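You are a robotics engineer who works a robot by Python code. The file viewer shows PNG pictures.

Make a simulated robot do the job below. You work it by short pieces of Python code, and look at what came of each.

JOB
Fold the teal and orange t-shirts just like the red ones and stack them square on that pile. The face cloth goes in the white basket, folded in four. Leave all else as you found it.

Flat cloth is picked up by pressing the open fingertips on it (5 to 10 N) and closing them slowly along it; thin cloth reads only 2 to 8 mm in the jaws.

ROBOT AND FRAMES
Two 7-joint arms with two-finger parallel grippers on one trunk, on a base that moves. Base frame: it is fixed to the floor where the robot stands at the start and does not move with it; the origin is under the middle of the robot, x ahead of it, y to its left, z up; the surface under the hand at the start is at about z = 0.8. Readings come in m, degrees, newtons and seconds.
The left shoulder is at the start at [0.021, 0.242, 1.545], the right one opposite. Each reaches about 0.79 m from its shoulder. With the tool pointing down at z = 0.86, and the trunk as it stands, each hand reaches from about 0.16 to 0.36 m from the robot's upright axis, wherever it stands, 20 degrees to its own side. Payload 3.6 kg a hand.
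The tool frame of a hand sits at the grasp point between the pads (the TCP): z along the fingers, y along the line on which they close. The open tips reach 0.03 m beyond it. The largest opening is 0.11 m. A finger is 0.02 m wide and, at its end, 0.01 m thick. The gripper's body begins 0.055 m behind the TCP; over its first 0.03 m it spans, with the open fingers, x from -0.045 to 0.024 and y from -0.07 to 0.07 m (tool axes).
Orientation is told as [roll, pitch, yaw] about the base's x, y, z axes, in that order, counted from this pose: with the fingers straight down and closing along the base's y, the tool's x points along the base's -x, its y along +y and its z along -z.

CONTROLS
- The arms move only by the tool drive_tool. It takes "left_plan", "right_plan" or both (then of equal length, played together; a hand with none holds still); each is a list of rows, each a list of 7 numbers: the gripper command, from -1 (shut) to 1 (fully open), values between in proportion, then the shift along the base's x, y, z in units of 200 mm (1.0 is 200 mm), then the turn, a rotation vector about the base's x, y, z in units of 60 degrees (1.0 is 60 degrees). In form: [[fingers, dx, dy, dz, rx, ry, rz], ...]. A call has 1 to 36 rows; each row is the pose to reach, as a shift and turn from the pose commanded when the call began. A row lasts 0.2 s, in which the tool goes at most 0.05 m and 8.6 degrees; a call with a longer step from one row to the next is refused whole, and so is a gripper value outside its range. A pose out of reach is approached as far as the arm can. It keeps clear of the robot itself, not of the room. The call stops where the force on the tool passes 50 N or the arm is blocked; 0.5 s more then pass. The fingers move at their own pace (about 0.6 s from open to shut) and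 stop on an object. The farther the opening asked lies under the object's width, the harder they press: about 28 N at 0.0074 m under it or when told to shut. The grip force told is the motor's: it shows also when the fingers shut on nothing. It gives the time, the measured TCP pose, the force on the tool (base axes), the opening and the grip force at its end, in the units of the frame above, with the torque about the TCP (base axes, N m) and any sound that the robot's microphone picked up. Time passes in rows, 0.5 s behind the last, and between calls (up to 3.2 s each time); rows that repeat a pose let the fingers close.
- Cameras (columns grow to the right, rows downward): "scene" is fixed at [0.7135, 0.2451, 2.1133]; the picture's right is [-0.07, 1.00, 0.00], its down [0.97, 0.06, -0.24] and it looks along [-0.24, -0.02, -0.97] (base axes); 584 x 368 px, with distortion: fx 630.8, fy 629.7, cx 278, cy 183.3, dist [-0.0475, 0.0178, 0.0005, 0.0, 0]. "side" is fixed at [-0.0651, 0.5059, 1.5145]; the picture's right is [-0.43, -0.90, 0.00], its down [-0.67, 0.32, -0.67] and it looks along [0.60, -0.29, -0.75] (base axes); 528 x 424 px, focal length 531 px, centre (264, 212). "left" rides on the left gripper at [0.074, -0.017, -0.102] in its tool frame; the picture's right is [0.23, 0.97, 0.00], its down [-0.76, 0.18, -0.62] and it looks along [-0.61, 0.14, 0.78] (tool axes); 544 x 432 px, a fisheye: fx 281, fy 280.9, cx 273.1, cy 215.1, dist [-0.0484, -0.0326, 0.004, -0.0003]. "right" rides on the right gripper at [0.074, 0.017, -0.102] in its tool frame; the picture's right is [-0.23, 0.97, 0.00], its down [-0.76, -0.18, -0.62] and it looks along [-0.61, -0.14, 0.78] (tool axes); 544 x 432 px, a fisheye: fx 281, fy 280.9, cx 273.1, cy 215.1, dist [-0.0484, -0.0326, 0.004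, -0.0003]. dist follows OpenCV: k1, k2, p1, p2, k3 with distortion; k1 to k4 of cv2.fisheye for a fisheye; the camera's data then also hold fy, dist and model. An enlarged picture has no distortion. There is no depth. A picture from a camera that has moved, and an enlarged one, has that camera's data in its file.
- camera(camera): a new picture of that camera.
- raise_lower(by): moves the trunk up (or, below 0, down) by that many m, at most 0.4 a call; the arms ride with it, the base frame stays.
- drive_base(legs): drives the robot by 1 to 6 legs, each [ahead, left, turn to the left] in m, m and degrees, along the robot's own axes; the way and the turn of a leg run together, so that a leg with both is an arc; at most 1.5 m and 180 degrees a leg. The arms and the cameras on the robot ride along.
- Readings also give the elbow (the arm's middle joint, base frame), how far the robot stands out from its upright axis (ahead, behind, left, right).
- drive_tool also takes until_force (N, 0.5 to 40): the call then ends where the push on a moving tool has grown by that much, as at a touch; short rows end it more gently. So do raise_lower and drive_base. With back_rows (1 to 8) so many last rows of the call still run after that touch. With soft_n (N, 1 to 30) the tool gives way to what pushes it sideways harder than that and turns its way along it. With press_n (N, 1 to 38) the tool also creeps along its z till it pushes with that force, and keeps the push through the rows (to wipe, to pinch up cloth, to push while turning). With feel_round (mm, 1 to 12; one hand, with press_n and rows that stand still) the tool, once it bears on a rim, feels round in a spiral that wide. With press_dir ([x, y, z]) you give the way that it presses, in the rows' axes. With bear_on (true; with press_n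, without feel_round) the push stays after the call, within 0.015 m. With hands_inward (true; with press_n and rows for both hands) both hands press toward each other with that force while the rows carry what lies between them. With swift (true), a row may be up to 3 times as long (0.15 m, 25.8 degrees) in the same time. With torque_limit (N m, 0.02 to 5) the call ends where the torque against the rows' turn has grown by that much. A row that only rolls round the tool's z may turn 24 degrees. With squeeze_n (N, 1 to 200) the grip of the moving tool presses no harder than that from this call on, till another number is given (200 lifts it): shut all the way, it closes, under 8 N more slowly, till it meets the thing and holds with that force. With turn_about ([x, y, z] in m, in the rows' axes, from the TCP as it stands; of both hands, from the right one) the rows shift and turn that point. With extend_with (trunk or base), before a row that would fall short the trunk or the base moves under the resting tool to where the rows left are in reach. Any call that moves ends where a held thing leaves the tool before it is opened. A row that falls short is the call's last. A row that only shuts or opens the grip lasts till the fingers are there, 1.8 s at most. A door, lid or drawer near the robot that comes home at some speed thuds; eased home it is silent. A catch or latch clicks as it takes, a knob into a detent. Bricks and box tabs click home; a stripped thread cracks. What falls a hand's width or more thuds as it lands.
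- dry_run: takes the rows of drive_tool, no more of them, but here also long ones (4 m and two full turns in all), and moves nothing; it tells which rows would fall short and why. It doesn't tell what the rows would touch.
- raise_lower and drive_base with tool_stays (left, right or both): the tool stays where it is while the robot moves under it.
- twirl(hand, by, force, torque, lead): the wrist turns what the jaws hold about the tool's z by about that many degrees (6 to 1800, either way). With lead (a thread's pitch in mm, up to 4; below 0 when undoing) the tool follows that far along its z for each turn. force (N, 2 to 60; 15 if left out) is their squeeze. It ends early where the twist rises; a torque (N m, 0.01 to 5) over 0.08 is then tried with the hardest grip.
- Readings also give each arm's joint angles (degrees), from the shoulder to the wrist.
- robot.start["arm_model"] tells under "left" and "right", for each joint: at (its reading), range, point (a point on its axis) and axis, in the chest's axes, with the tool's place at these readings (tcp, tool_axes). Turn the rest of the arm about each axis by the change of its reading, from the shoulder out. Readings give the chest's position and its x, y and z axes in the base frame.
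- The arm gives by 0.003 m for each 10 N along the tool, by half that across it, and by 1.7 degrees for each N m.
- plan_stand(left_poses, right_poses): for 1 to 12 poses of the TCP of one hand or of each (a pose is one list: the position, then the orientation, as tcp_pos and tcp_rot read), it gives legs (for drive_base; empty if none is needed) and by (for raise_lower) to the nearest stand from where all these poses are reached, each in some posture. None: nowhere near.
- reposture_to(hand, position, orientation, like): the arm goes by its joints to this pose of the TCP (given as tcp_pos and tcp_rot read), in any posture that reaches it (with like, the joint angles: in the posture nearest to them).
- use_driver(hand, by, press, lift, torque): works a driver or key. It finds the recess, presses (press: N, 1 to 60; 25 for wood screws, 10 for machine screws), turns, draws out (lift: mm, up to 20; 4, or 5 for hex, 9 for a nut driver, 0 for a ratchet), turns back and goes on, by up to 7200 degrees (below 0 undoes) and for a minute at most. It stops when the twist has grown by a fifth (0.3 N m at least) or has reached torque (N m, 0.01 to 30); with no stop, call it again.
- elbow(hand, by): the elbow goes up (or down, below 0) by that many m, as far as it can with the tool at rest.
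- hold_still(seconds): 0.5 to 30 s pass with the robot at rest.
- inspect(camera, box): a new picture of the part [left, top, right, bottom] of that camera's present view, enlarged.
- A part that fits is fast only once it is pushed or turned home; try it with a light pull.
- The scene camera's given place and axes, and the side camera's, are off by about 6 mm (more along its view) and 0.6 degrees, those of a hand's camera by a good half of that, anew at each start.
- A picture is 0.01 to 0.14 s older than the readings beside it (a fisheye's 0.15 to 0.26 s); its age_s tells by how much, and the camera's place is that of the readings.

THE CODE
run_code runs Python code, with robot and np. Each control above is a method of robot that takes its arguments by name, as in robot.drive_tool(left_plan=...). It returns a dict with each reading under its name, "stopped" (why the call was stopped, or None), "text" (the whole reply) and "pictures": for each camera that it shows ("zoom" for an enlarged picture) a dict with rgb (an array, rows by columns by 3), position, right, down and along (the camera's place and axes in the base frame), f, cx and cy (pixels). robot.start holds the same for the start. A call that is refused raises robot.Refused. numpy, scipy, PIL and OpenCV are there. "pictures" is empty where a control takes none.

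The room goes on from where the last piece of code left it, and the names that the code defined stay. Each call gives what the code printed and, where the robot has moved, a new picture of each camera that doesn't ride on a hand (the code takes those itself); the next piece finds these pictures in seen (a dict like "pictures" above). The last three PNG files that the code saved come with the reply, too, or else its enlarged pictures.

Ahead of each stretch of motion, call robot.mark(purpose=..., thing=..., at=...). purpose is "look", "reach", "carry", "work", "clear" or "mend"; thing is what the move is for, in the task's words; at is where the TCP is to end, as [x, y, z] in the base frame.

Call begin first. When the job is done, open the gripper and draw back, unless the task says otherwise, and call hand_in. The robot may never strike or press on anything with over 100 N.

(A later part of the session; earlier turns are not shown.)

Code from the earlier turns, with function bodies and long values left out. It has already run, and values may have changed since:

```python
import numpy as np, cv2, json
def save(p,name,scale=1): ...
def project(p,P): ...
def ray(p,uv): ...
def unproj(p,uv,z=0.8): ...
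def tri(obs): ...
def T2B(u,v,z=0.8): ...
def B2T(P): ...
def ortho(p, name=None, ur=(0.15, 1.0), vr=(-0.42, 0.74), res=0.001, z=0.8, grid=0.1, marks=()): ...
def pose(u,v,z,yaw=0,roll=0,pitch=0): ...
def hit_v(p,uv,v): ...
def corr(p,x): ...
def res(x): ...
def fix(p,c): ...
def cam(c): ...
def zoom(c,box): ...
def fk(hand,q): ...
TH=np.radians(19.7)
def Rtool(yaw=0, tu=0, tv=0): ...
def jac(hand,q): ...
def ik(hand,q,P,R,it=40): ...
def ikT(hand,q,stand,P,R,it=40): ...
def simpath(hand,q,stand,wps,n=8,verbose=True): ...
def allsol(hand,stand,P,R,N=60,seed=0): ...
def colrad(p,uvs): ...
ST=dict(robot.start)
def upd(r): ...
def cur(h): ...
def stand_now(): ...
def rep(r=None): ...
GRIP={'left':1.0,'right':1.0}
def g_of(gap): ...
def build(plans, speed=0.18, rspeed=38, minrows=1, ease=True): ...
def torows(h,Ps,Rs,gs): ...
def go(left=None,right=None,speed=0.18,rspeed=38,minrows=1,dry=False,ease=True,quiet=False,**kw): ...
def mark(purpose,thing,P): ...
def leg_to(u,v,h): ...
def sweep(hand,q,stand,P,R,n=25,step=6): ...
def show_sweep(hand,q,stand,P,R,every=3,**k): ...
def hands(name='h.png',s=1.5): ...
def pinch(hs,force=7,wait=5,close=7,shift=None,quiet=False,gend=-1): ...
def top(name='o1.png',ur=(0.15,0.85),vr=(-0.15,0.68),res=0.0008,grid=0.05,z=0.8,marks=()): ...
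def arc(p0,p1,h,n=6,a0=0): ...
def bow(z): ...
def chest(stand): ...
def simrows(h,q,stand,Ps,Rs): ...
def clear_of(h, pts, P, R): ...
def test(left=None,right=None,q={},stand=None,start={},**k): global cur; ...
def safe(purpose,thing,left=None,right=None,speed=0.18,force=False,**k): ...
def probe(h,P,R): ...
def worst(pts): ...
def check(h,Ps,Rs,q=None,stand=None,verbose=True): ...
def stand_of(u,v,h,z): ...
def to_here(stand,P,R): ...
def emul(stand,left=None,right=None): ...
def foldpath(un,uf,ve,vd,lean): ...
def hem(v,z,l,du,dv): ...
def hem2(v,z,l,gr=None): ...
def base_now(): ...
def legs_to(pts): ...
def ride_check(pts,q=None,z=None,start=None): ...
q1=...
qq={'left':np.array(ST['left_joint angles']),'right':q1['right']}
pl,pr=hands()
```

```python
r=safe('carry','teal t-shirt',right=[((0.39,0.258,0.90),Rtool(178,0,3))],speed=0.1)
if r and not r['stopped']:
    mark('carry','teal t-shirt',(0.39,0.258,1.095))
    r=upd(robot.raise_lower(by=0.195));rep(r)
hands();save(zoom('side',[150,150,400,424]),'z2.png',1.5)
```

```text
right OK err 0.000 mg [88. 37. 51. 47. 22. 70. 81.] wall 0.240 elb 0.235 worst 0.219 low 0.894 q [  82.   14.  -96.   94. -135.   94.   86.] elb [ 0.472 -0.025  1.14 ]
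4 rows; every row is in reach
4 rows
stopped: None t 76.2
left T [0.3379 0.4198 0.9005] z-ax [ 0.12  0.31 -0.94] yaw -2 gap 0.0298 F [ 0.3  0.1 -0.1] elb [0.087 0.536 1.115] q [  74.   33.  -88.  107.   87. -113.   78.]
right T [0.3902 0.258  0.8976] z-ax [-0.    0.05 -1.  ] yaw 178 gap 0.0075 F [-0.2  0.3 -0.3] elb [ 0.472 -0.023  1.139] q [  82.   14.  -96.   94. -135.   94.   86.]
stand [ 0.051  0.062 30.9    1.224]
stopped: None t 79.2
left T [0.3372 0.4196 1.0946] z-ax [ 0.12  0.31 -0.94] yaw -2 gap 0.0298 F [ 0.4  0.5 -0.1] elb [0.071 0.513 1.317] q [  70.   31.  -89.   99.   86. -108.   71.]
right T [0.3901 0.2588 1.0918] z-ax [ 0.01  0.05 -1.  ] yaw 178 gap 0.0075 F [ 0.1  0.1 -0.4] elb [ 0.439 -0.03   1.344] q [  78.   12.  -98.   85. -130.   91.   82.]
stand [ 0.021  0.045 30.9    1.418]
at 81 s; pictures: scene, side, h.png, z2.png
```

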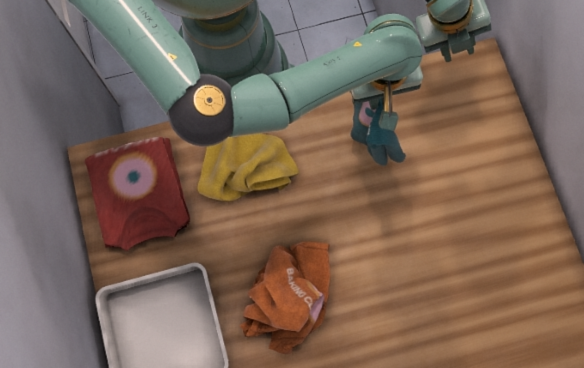

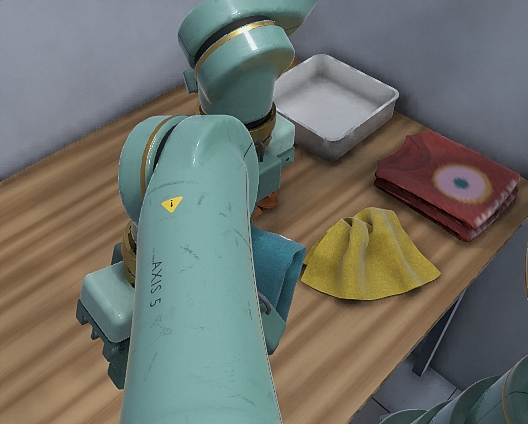

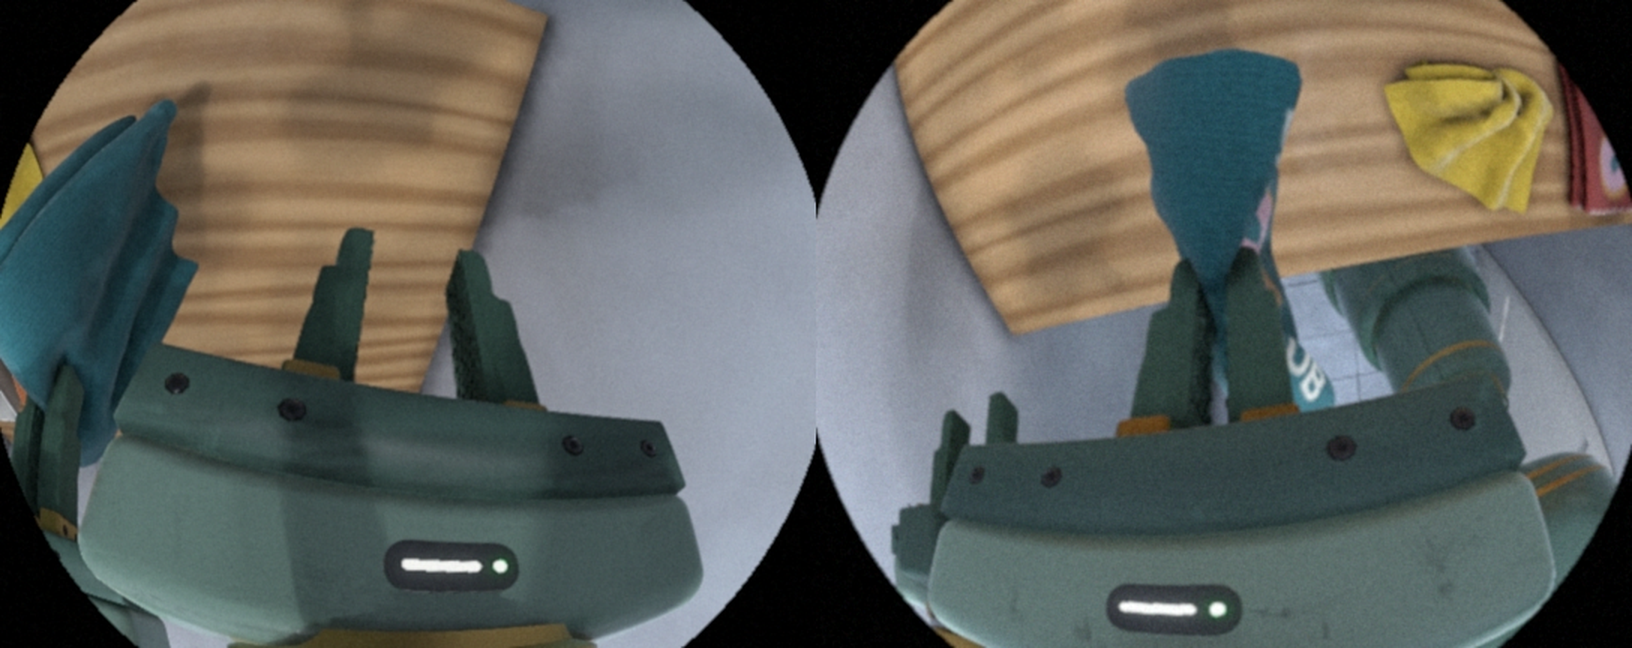

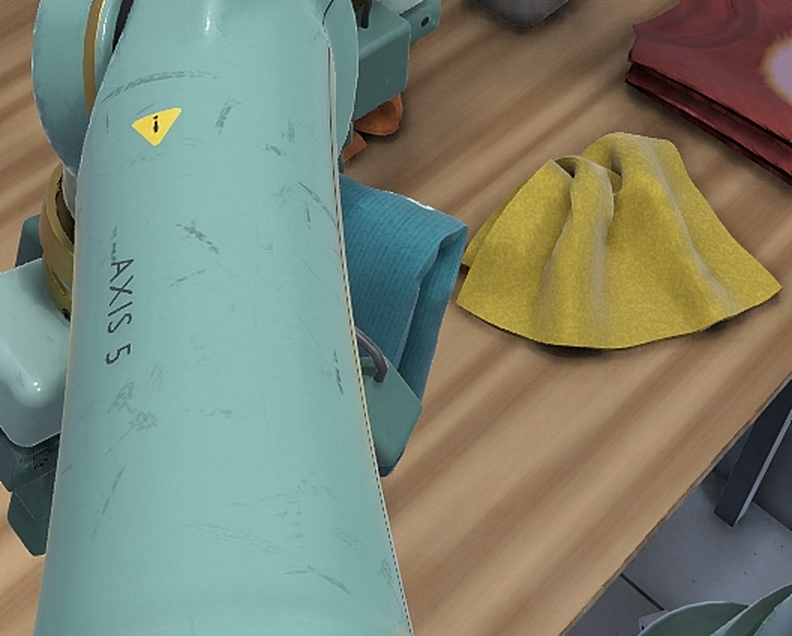

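```python
qq={h:np.array(ST[h+'_joint angles']) for h in('left','right')}
for B in[(0.04,0.275,-25),(0.04,0.27,-20),(0.04,0.29,-28)]:
    print(B);ride_check([(0.025,0.11,-2),B],qq);s=stand_of(*B,1.418)
    for lean in(25,40):
        W=[((0.46,-0.15,1.10),Rtool(250,5)),((0.47,-0.226,1.08),Rtool(270,8)),((0.40,-0.226,1.02),Rtool(270,lean*0.6)),((0.33,-0.226,0.95),Rtool(270,lean*0.9)),((0.29,-0.226,0.885),Rtool(270,lean)),((0.24,-0.226,0.885),Rtool(270,lean))]
        test(right=W,q={'right':qq['right']},stand=s)
pl=cam('left');ps=zoom('scene',[330,60,440,180]);save(ps,'z1.png',1.5);save(zoom('left',[0,30,160,330]),'z2.png',1.5)
```

```text
(0.04, 0.275, -25)
ride wall clearance {'left': 0.057, 'right': 0.115}
right OK err 0.000 mg [81. 35. 35. 47. 26. 74. 59.] wall 0.048 elb 0.048 worst 0.046 low 0.905 q [  50.   58. -105.   82. -138.   19.  -63.] elb [-0.017 -0.239  1.286]
right OK err 0.000 mg [81. 35. 35. 48.  3. 74. 60.] wall 0.046 elb 0.044 worst 0.043 low 0.882 q [  24.   59.  -73.   80. -161.    6.  -50.] elb [-0.072 -0.217  1.249]
(0.04, 0.27, -20)
ride wall clearance {'left': 0.052, 'right': 0.115}
right OK err 0.000 mg [80. 35. 33. 56. 13. 74. 67.] wall 0.036 elb 0.031 worst 0.031 low 0.905 q [  45.   63. -101.   86. -151.   18.  -49.] elb [-0.005 -0.254  1.293]
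right BAD err 0.000 mg [72. 35. 33. 55.  2. 74. 67.] wall 0.033 elb 0.028 worst 0.027 low 0.882 q [   6.   60.  -55.   84. -162.    8.  -54.] elb [-0.076 -0.222  1.245]
(0.04, 0.29, -28)
ride wall clearance {'left': 0.057, 'right': 0.115}
right OK err 0.000 mg [82. 35. 36. 32. 35. 74. 48.] wall 0.064 elb 0.071 worst 0.067 low 0.905 q [  53.   54. -106.   76. -122.   18.  -79.] elb [-0.021 -0.218  1.283]
right OK err 0.000 mg [82. 35. 36. 33. 31. 74. 49.] wall 0.062 elb 0.067 worst 0.065 low 0.882 q [  34.   56.  -85.   75. -133.    2.  -73.] elb [-0.066 -0.202  1.253]
at 84 s; pictures: z1.png, z2.png
```

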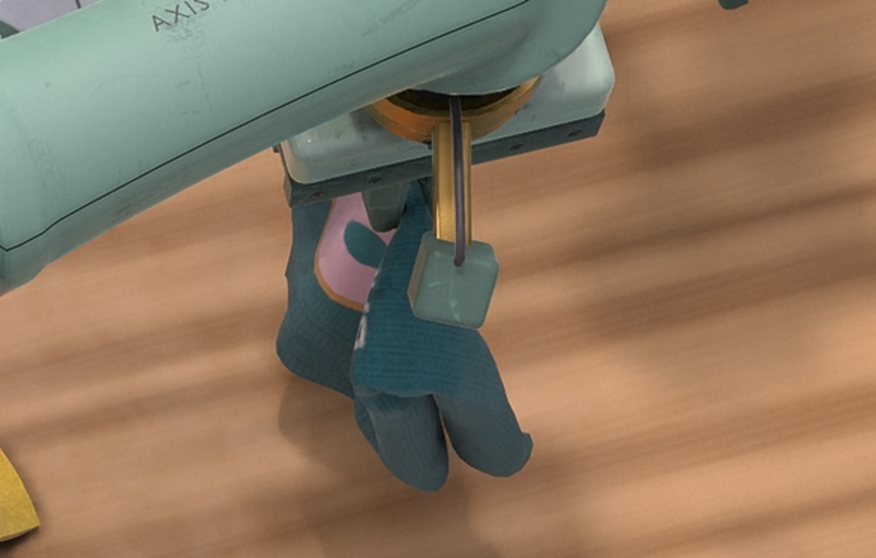

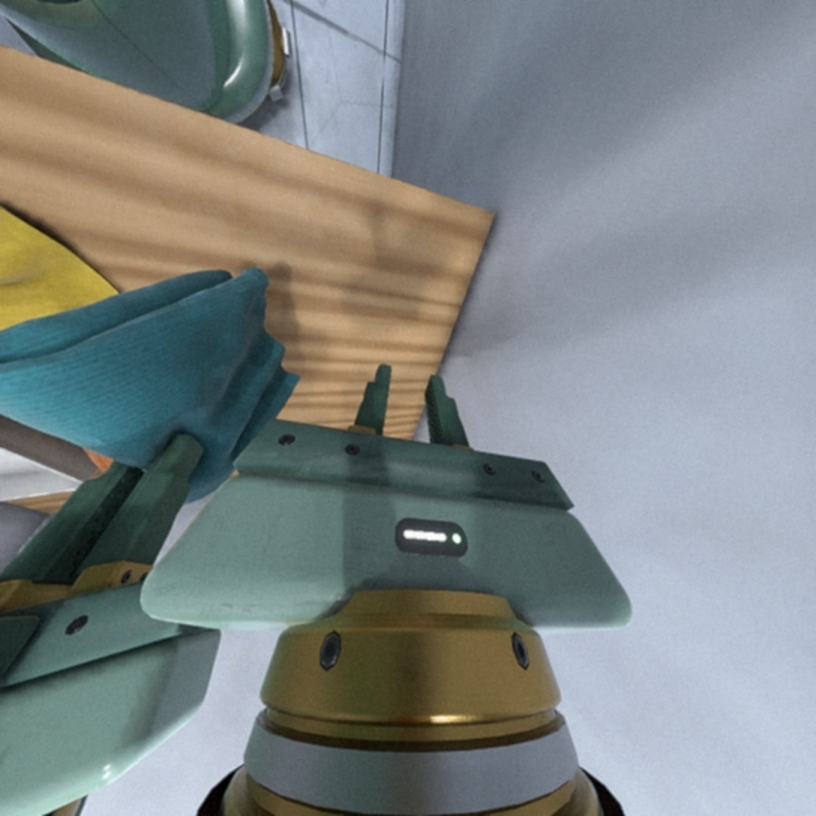

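```python
B=(0.04,0.283,-27)
res=ride_check([(0.025,0.11,-2),B])
mark('carry','teal t-shirt',(0.47,-0.226,1.09))
r=upd(robot.drive_base(legs=legs_to([(0.025,0.11,-2),B])));rep(r)
if not r['stopped']:
    r=safe('carry','teal t-shirt',right=[((0.45,-0.10,1.11),Rtool(215,3)),((0.47,-0.222,1.10),Rtool(270,6))],speed=0.2)
hands();q=top(ur=(0.2,0.6),vr=(-0.4,0.0),res=0.0005,z=0.84);save(zoom('side',[330,30,528,260]),'z2.png',1.5)
```

```text
ride wall clearance {'left': 0.057, 'right': 0.115}
stopped: None t 87.7
left T [0.534  0.2129 1.0957] z-ax [ 0.33  0.06 -0.94] yaw -59 gap 0.0298 F [ 0.4 -0.1 -0.4] elb [0.471 0.488 1.318] q [  70.   31.  -89.   99.   86. -108.   71.]
right T [0.4263 0.0816 1.0927] z-ax [ 0.04  0.03 -1.  ] yaw 120 gap 0.0064 F [ 0.1 -0.1 -0.7] elb [ 0.21  -0.114  1.345] q [  78.   12.  -98.   85. -130.   91.   81.]
stand [  0.048   0.279 -26.8     1.419]
right OK err 0.000 mg [82. 36. 37. 40. 35. 74. 53.] wall 0.083 elb 0.118 worst 0.115 low 1.146 q [  85.   22. -109.   42.  -99.   77. -119.] elb [ 0.181 -0.16   1.376]
20 rows; every row is in reach
20 rows
stopped: None t 92.4
left T [0.5352 0.2138 1.0952] z-ax [ 0.33  0.06 -0.94] yaw -59 gap 0.0298 F [ 0.3 -0.2  0.3] elb [0.471 0.488 1.318] q [  70.   31.  -89.   98.   86. -108.   71.]
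right T [ 0.4714 -0.2204  1.0994] z-ax [ 0.11 -0.   -0.99] yaw -90 gap 0.0055 F [-0.1  0.3 -0.7] elb [ 0.181 -0.16   1.376] q [  85.   22. -109.   43.  -99.   77. -118.]
stand [  0.049   0.28  -26.7     1.419]
at 94 s; pictures: scene, side, h.png, o1.png, z2.png
```

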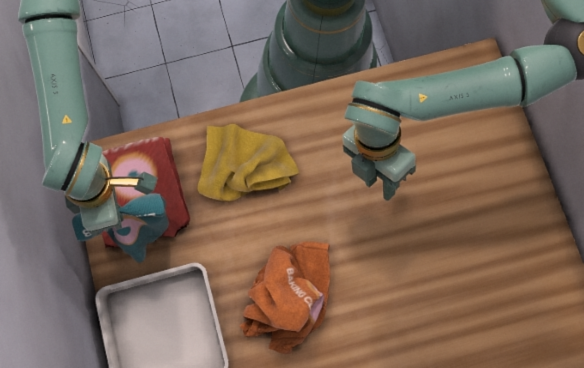

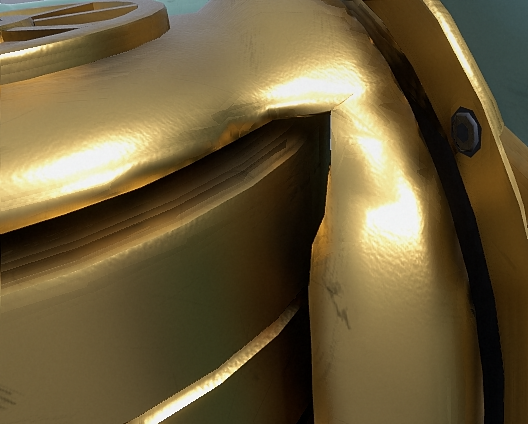

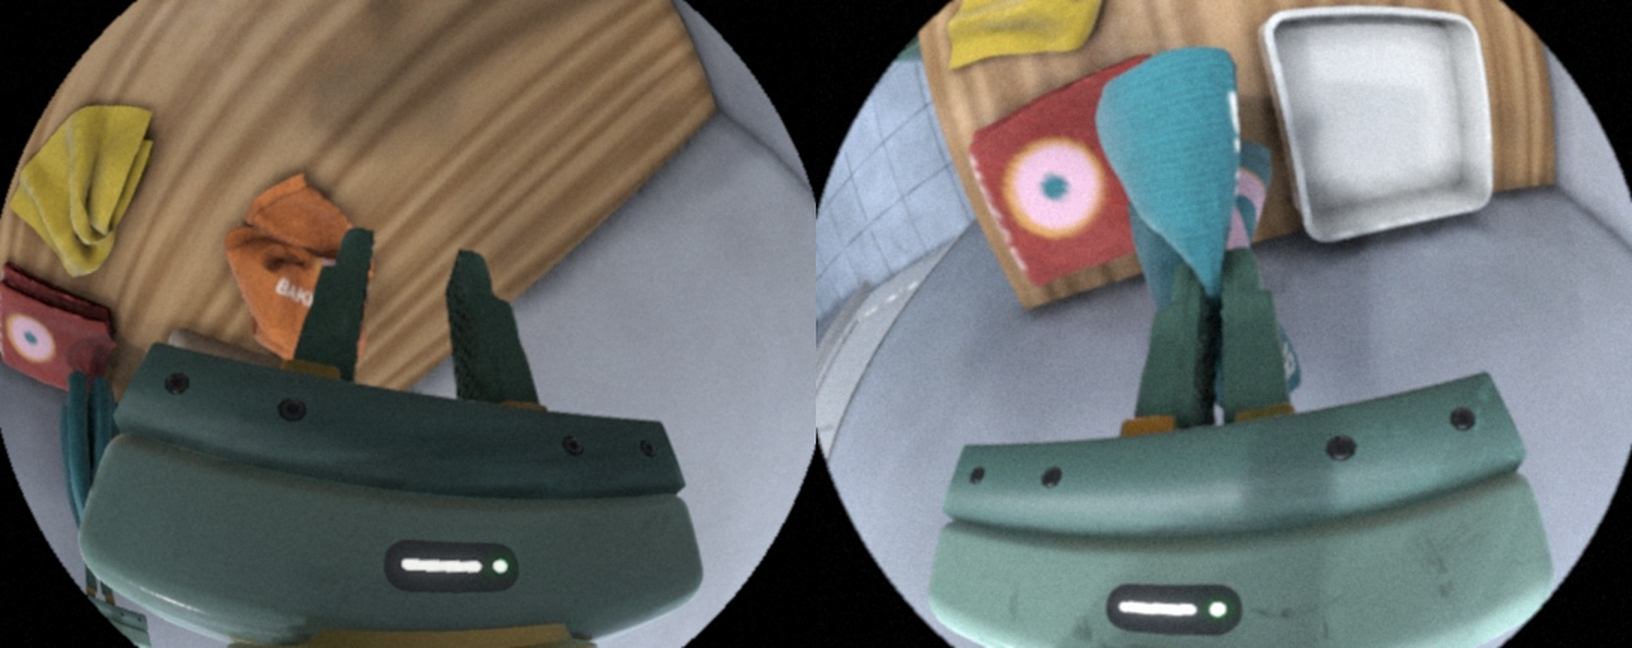

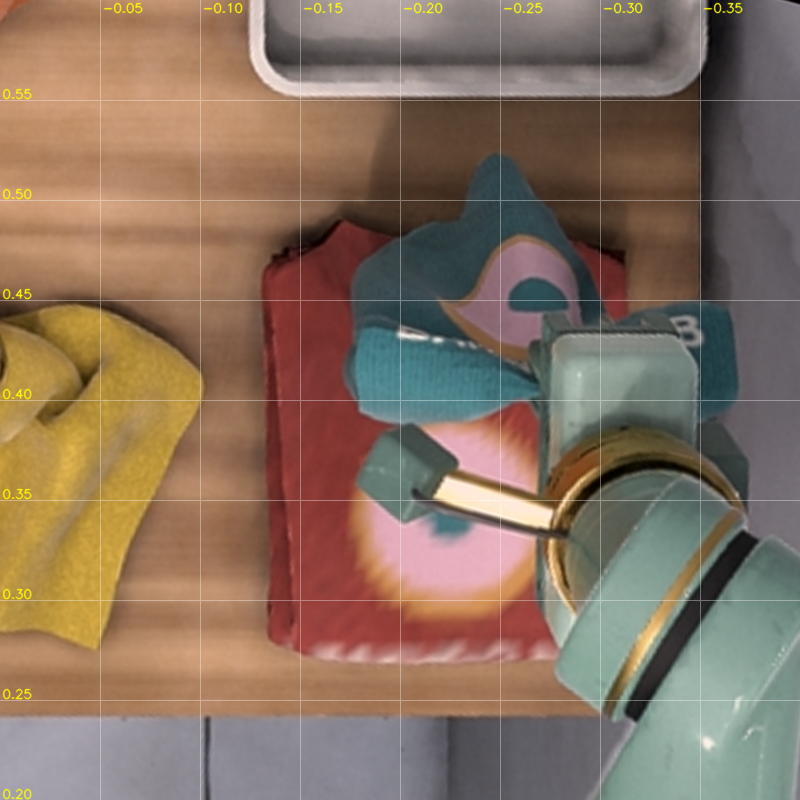

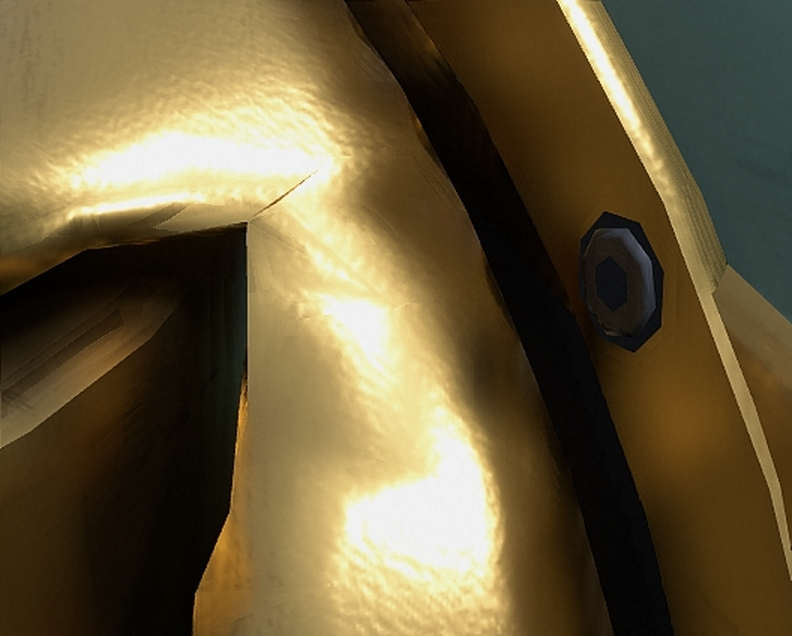

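```python
vv=-0.220
W=[((0.488,vv,1.068),Rtool(270,7)),((0.47,vv,1.03),Rtool(270,9)),((0.42,vv,0.985),Rtool(270,12)),((0.37,vv,0.94),Rtool(270,15)),((0.327,vv,0.902),Rtool(270,17)),((0.310,vv,0.886),Rtool(270,18))]
r=safe('carry','teal t-shirt',right=W,speed=0.12)
hands();q=top(ur=(0.2,0.6),vr=(-0.4,0.0),res=0.0005,z=0.85)
```

```text
right OK err 0.000 mg [87. 35. 39. 21. 53. 87. 44.] wall 0.073 elb 0.082 worst 0.081 low 0.917 q [  58.   43. -108.   66. -111.   30.  -90.] elb [ 0.052 -0.208  1.277]
13 rows; every row is in reach
13 rows
stopped: None t 96.6
left T [0.535  0.2139 1.0952] z-ax [ 0.33  0.06 -0.94] yaw -59 gap 0.0298 F [ 0.4  0.1 -0.1] elb [0.471 0.489 1.318] q [  70.   31.  -89.   99.   86. -108.   71.]
right T [ 0.3101 -0.2209  0.887 ] z-ax [ 0.31  0.   -0.95] yaw -90 gap 0.0055 F [ 1.3 -0.   1.2] elb [ 0.05  -0.208  1.277] q [  58.   43. -107.   67. -111.   31.  -91.]
stand [  0.048   0.28  -26.7     1.419]
at 97 s; pictures: scene, side, h.png, o1.png
```

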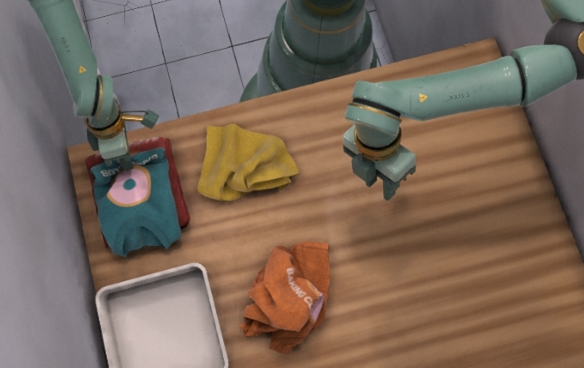

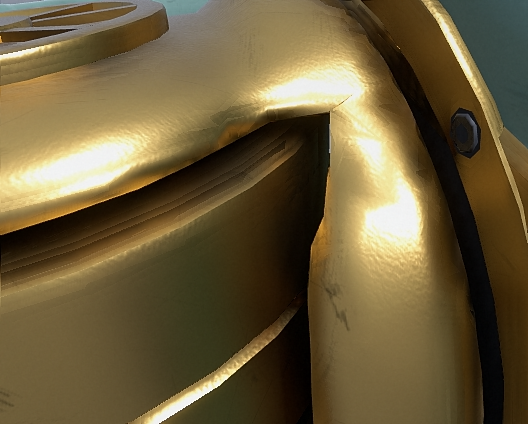

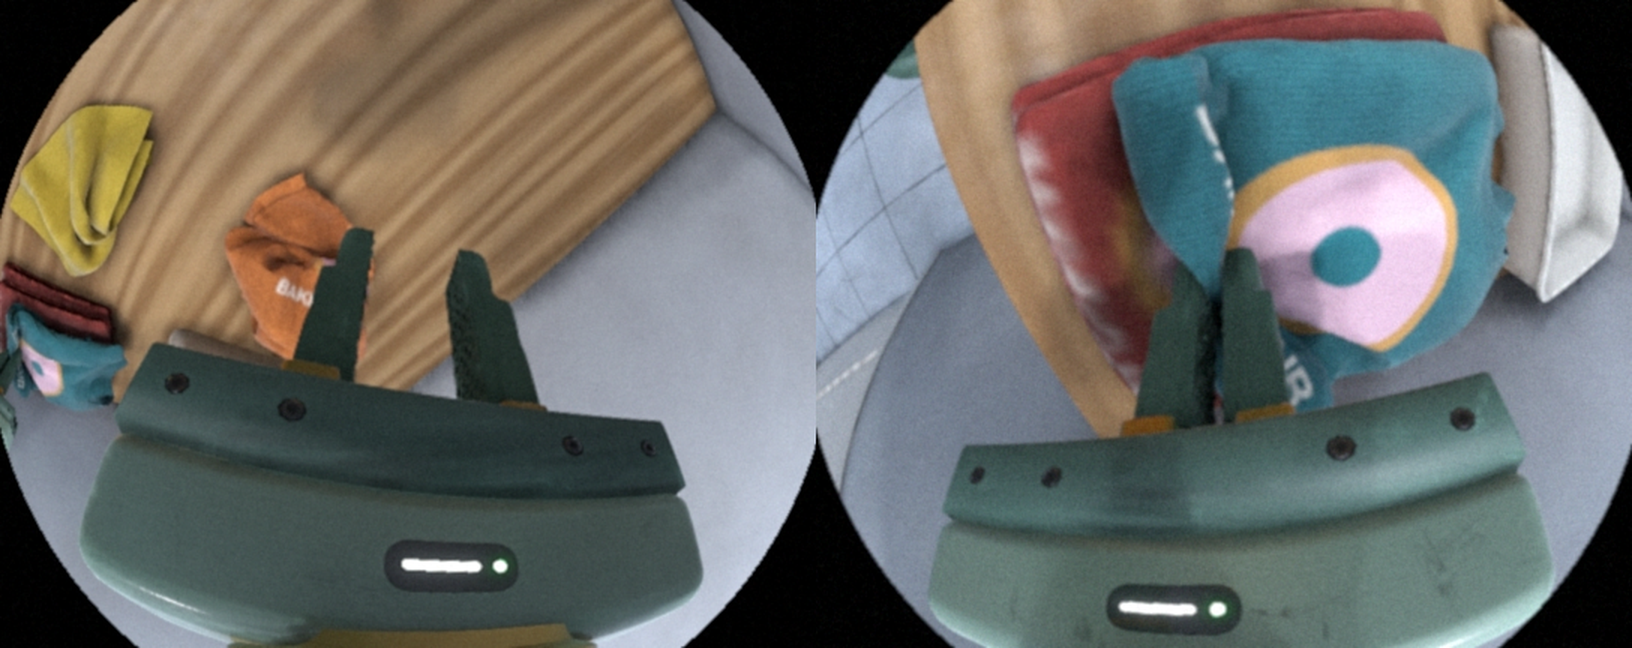

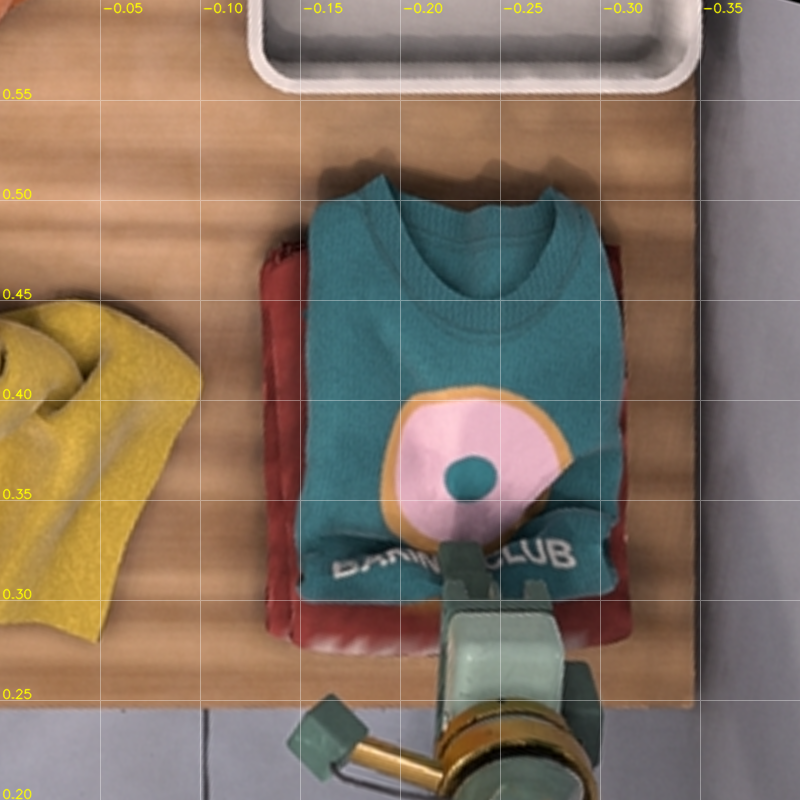

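```python
vv=-0.216
r=safe('carry','teal t-shirt',right=[((0.294,vv,0.889),Rtool(270,17))],speed=0.04)
r=safe('clear','teal t-shirt',right=[((0.294,vv,0.889),Rtool(270,16),g_of(0.028)),((0.27,vv,0.888),Rtool(270,13)),((0.245,vv,0.889),Rtool(270,10)),((0.24,vv+0.02,0.94),Rtool(270,8))],speed=[0.01,0.06,0.06,0.12])
hands();q=top(ur=(0.2,0.6),vr=(-0.4,0.0),res=0.0005,z=0.85)
```

```text
right OK err 0.000 mg [112.  67.  39.  66.  48. 132.  82.] wall 0.070 elb 0.075 worst 0.074 low 0.919 q [  58.   46. -108.   71. -116.   32.  -86.] elb [ 0.04  -0.215  1.282]
3 rows; every row is in reach
3 rows
stopped: None t 97.7
left T [0.5351 0.2138 1.0952] z-ax [ 0.33  0.06 -0.94] yaw -59 gap 0.0298 F [0.5 0.1 0.1] elb [0.471 0.488 1.318] q [  70.   31.  -89.   98.   86. -108.   71.]
right T [ 0.2938 -0.2164  0.8886] z-ax [ 0.29  0.   -0.96] yaw -90 gap 0.0055 F [1.2 0.2 0.8] elb [ 0.04  -0.215  1.282] q [  58.   46. -108.   71. -115.   32.  -86.]
stand [  0.049   0.28  -26.7     1.419]
right OK err 0.000 mg [103.  68.  34.  53.  38. 116.  85.] wall 0.055 elb 0.050 worst 0.048 low 0.922 q [  67.   55. -113.   91. -126.   48.  -80.] elb [ 0.008 -0.24   1.327]
8 rows; every row is in reach
8 rows
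stopped: None t 99.7
left T [0.5351 0.2138 1.0951] z-ax [ 0.33  0.06 -0.94] yaw -59 gap 0.0298 F [0.3 0.1 0.3] elb [0.471 0.488 1.318] q [  70.   31.  -89.   98.   86. -108.   71.]
right T [ 0.2395 -0.1959  0.9396] z-ax [ 0.14 -0.   -0.99] yaw -90 gap 0.0285 F [ 0.2 -0.1 -0.1] elb [ 0.007 -0.24   1.326] q [  67.   55. -113.   92. -126.   48.  -80.]
stand [  0.048   0.28  -26.7     1.419]
at 100 s; pictures: scene, side, h.png, o1.png
```

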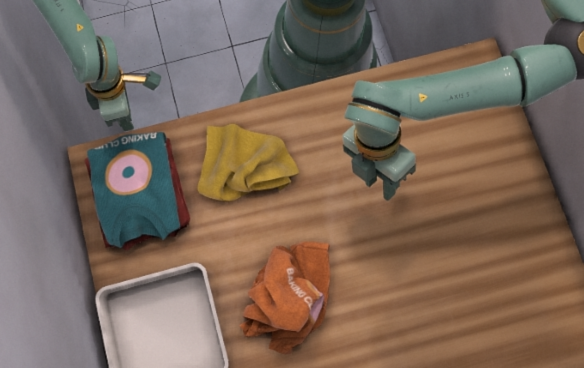

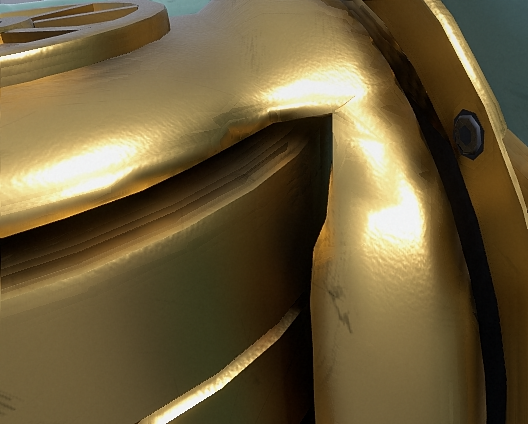

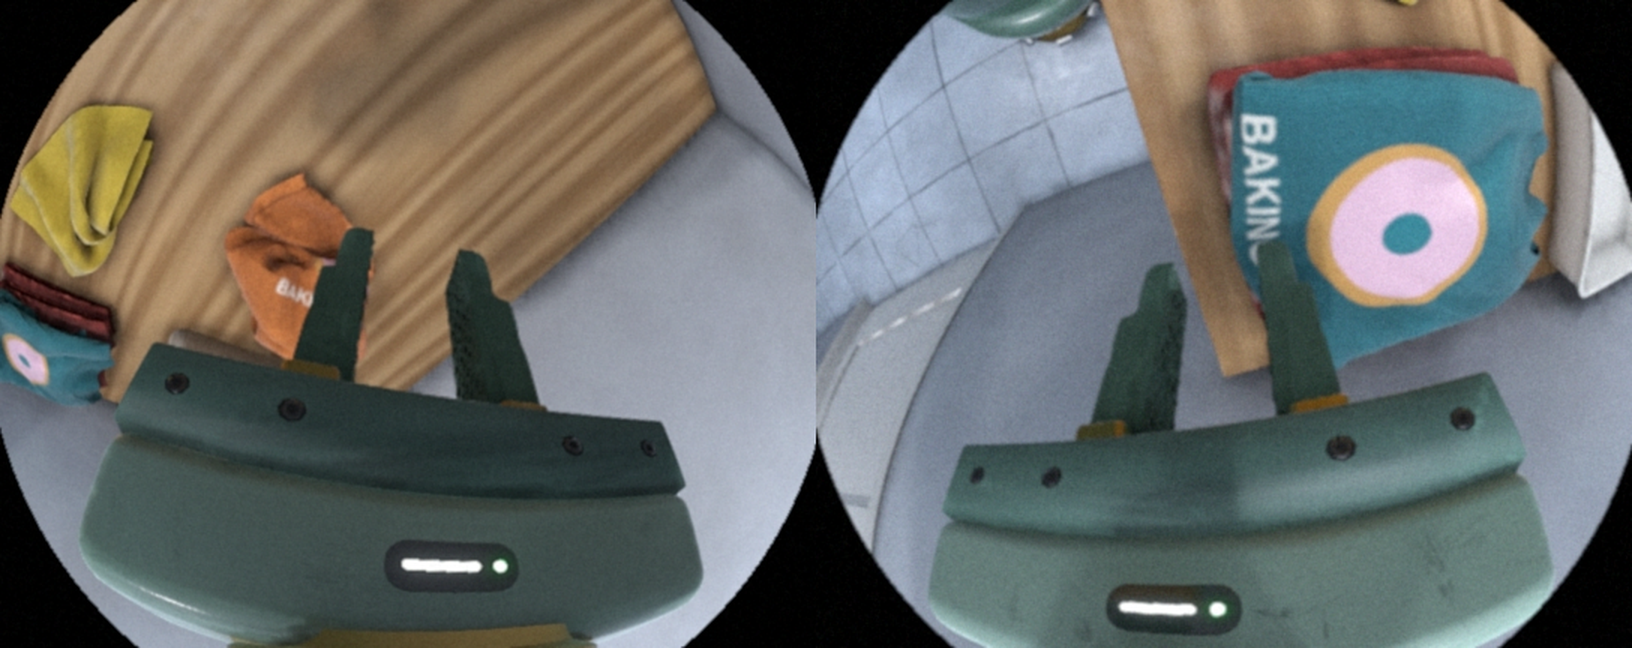

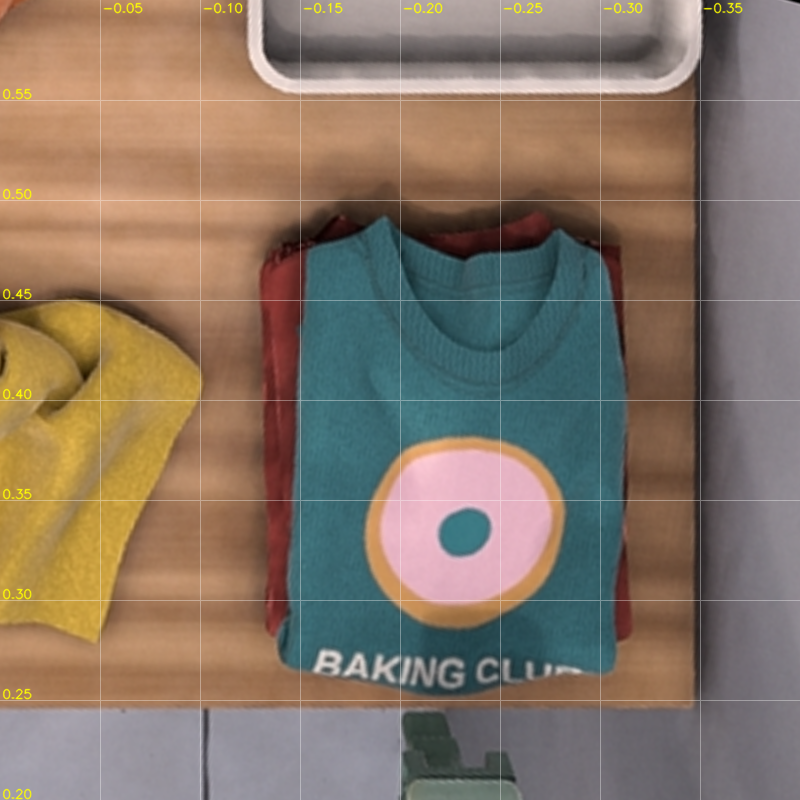

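```python
save(zoom('right',[330,20,520,230]),'z1.png',1.7)
save(zoom('left',[0,160,110,290]),'z2.png',1.5)
save(zoom('scene',[70,115,210,265]),'z3.png',2)
```

```text
at 100 s; pictures: z1.png, z2.png, z3.png
```

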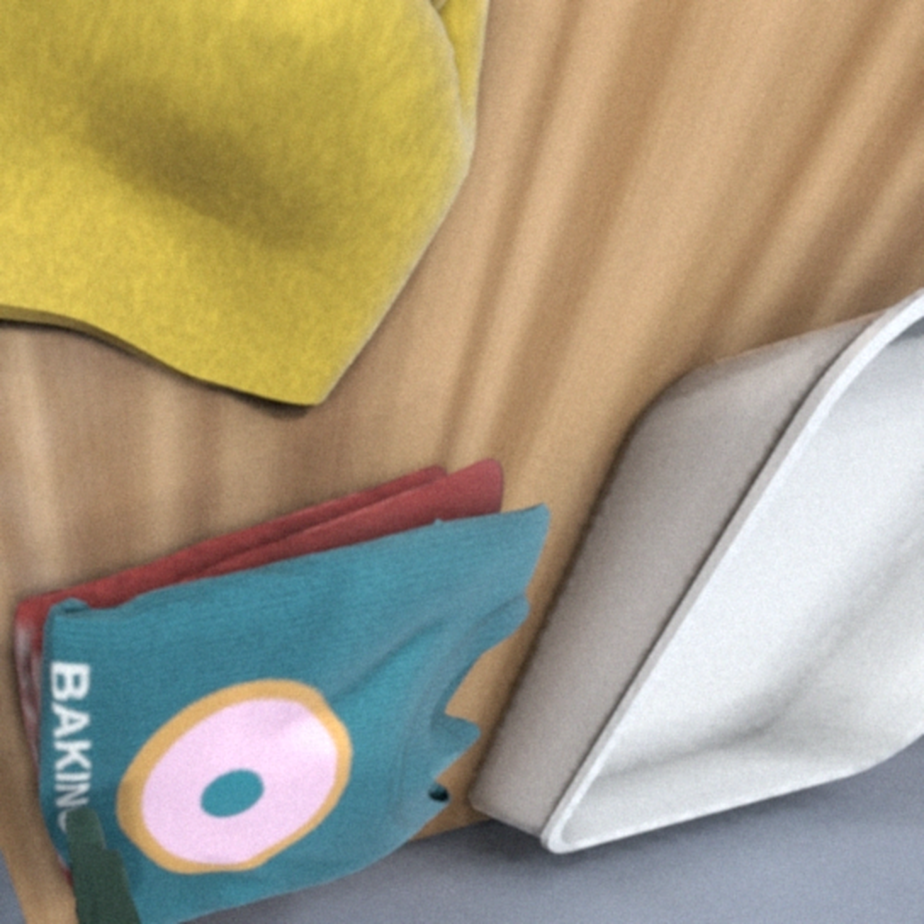

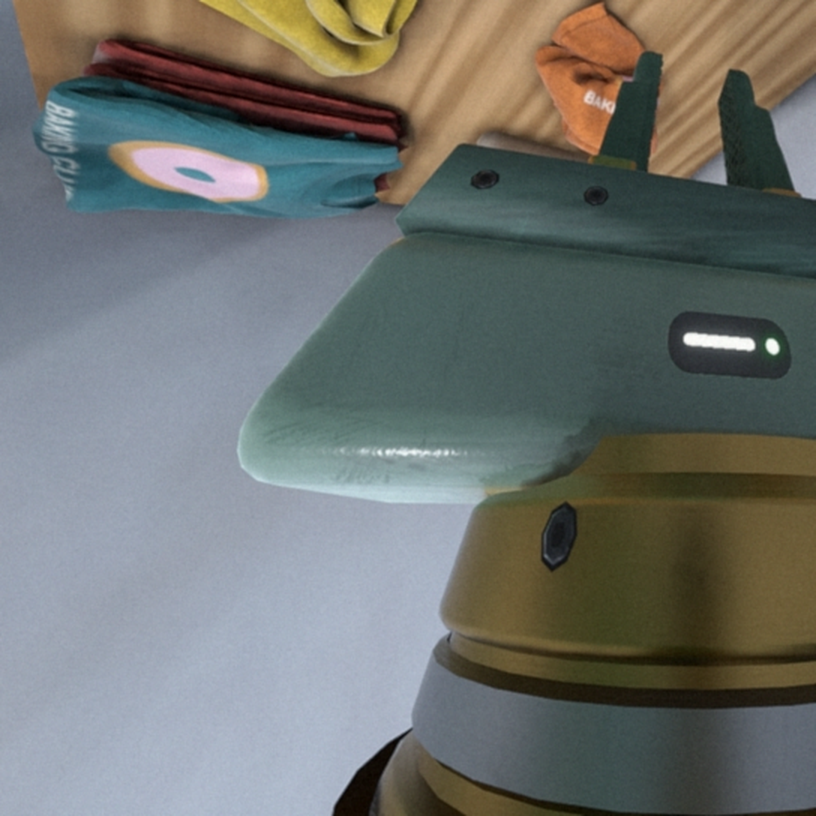

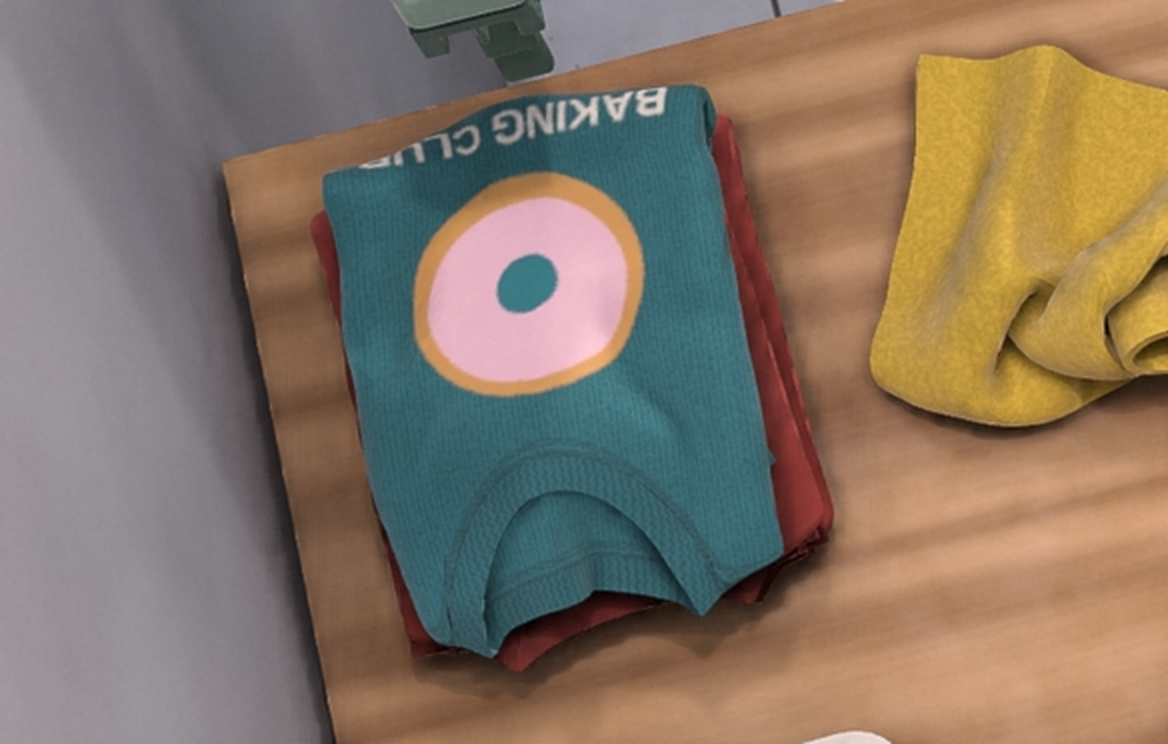

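```python
zs=zoom('scene',[70,115,210,265]);zr=zoom('right',[330,20,520,230]);zl=zoom('left',[0,160,110,290])
for n,a,b,c in[('print centre',(527,283),(232,793),(195,175)),('neck pt L',(703,615),(527,603),None),('neck pt R',(493,657),(480,733),None),('shoulder L',(783,550),(547,510),(400,150)),('B',(660,102),(70,675),None),('red shoulder L',(833,520),(497,462),(402,120))]:
    o=[(zs,np.array(a)/2),(zr,np.array(b)/1.7)]+([(zl,np.array(c)/1.5)] if c else [])
    X,e=tri(o);print(n,B2T(X),e)
q=top('o1.png',ur=(0.52,0.82),vr=(-0.12,0.18),res=0.0003,z=0.82)
save(zoom('left',[130,95,270,250]),'z2.png',1.7)
```

```text
print centre [ 0.341  -0.2297  0.8707] [0.0018, 0.0023, 0.0024]
neck pt L [ 0.4907 -0.1915  0.8417] [0.0007, 0.0007]
neck pt R [ 0.4902 -0.2651  0.8462] [0.0138, 0.0138]
shoulder L [ 0.4765 -0.1547  0.8498] [0.0025, 0.0029, 0.0045]
B [ 0.2735 -0.1607  0.858 ] [0.0018, 0.0018]
red shoulder L [ 0.467  -0.1337  0.8264] [0.0046, 0.0027, 0.0044]
at 100 s; pictures: o1.png, z2.png
```

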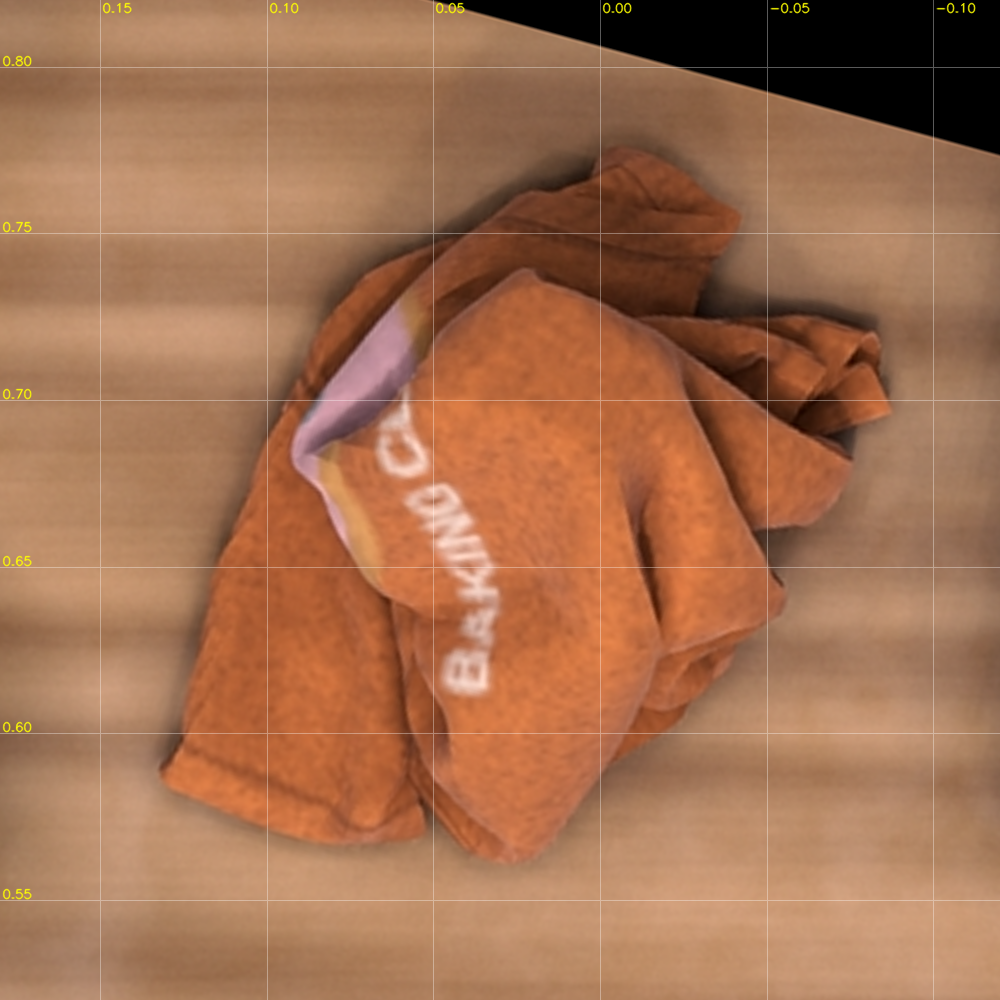

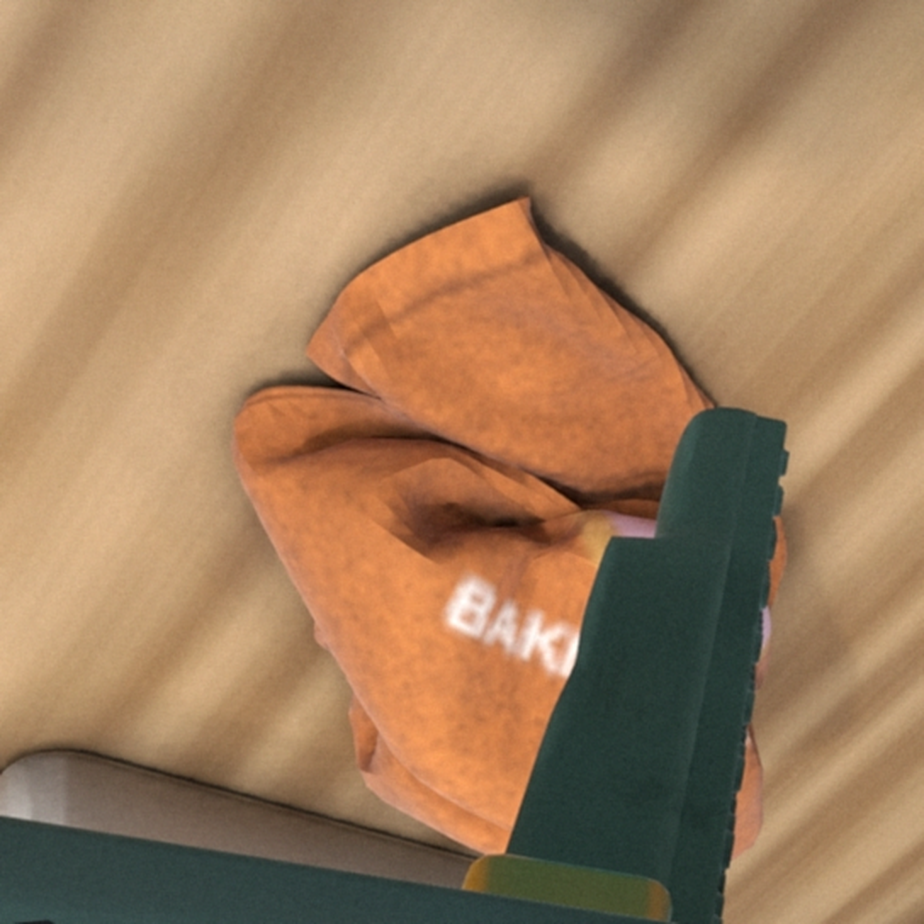

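```python
vv=-0.222
r=safe('work','teal t-shirt',right=[((0.33,-0.205,0.945),Rtool(225,6,-4),g_of(0.06)),((0.418,vv,0.915),Rtool(180,3,0),g_of(0.086)),((0.42,vv,0.888),Rtool(180,3,0))],speed=[0.2,0.2,0.06])
def spread(hs,g1,force=3,wait=4,n=4):
    kw={}
    for h in hs:
        g0=GRIP[h];kw[h+'_plan']=[[g0,0,0,0,0,0,0]]*wait+[[g0+(g1-g0)*i/n,0,0,0,0,0,0] for i in range(1,n+1)];GRIP[h]=g1
    r=upd(robot.drive_tool(press_n=force,**kw));rep(r);return r
if r and not r['stopped']:
    r=spread(['right'],1.0,force=3)
hands();q=top(ur=(0.2,0.6),vr=(-0.4,0.0),res=0.0005,z=0.85)
```

```text
right BAD err 0.029 mg [103.  35.  35.  14.  38.  99.  95.] wall 0.056 elb 0.051 worst 0.050 low 0.941 q [  59.   12. -100.   16.  -98.   60.  -39.] elb [ 0.185 -0.069  1.243]
15 rows; right hand would fall short: row 12, 13, 14, 15 (row 12: the arm is stretched; short by 0.009 m and 6.0 degrees; the last pose is in reach with the trunk moved by -0.15 m; with extend_with the robot looks for a place from which the rows are in reach)
NOT RUN
at 100 s; pictures: scene, side, h.png, o1.png
```

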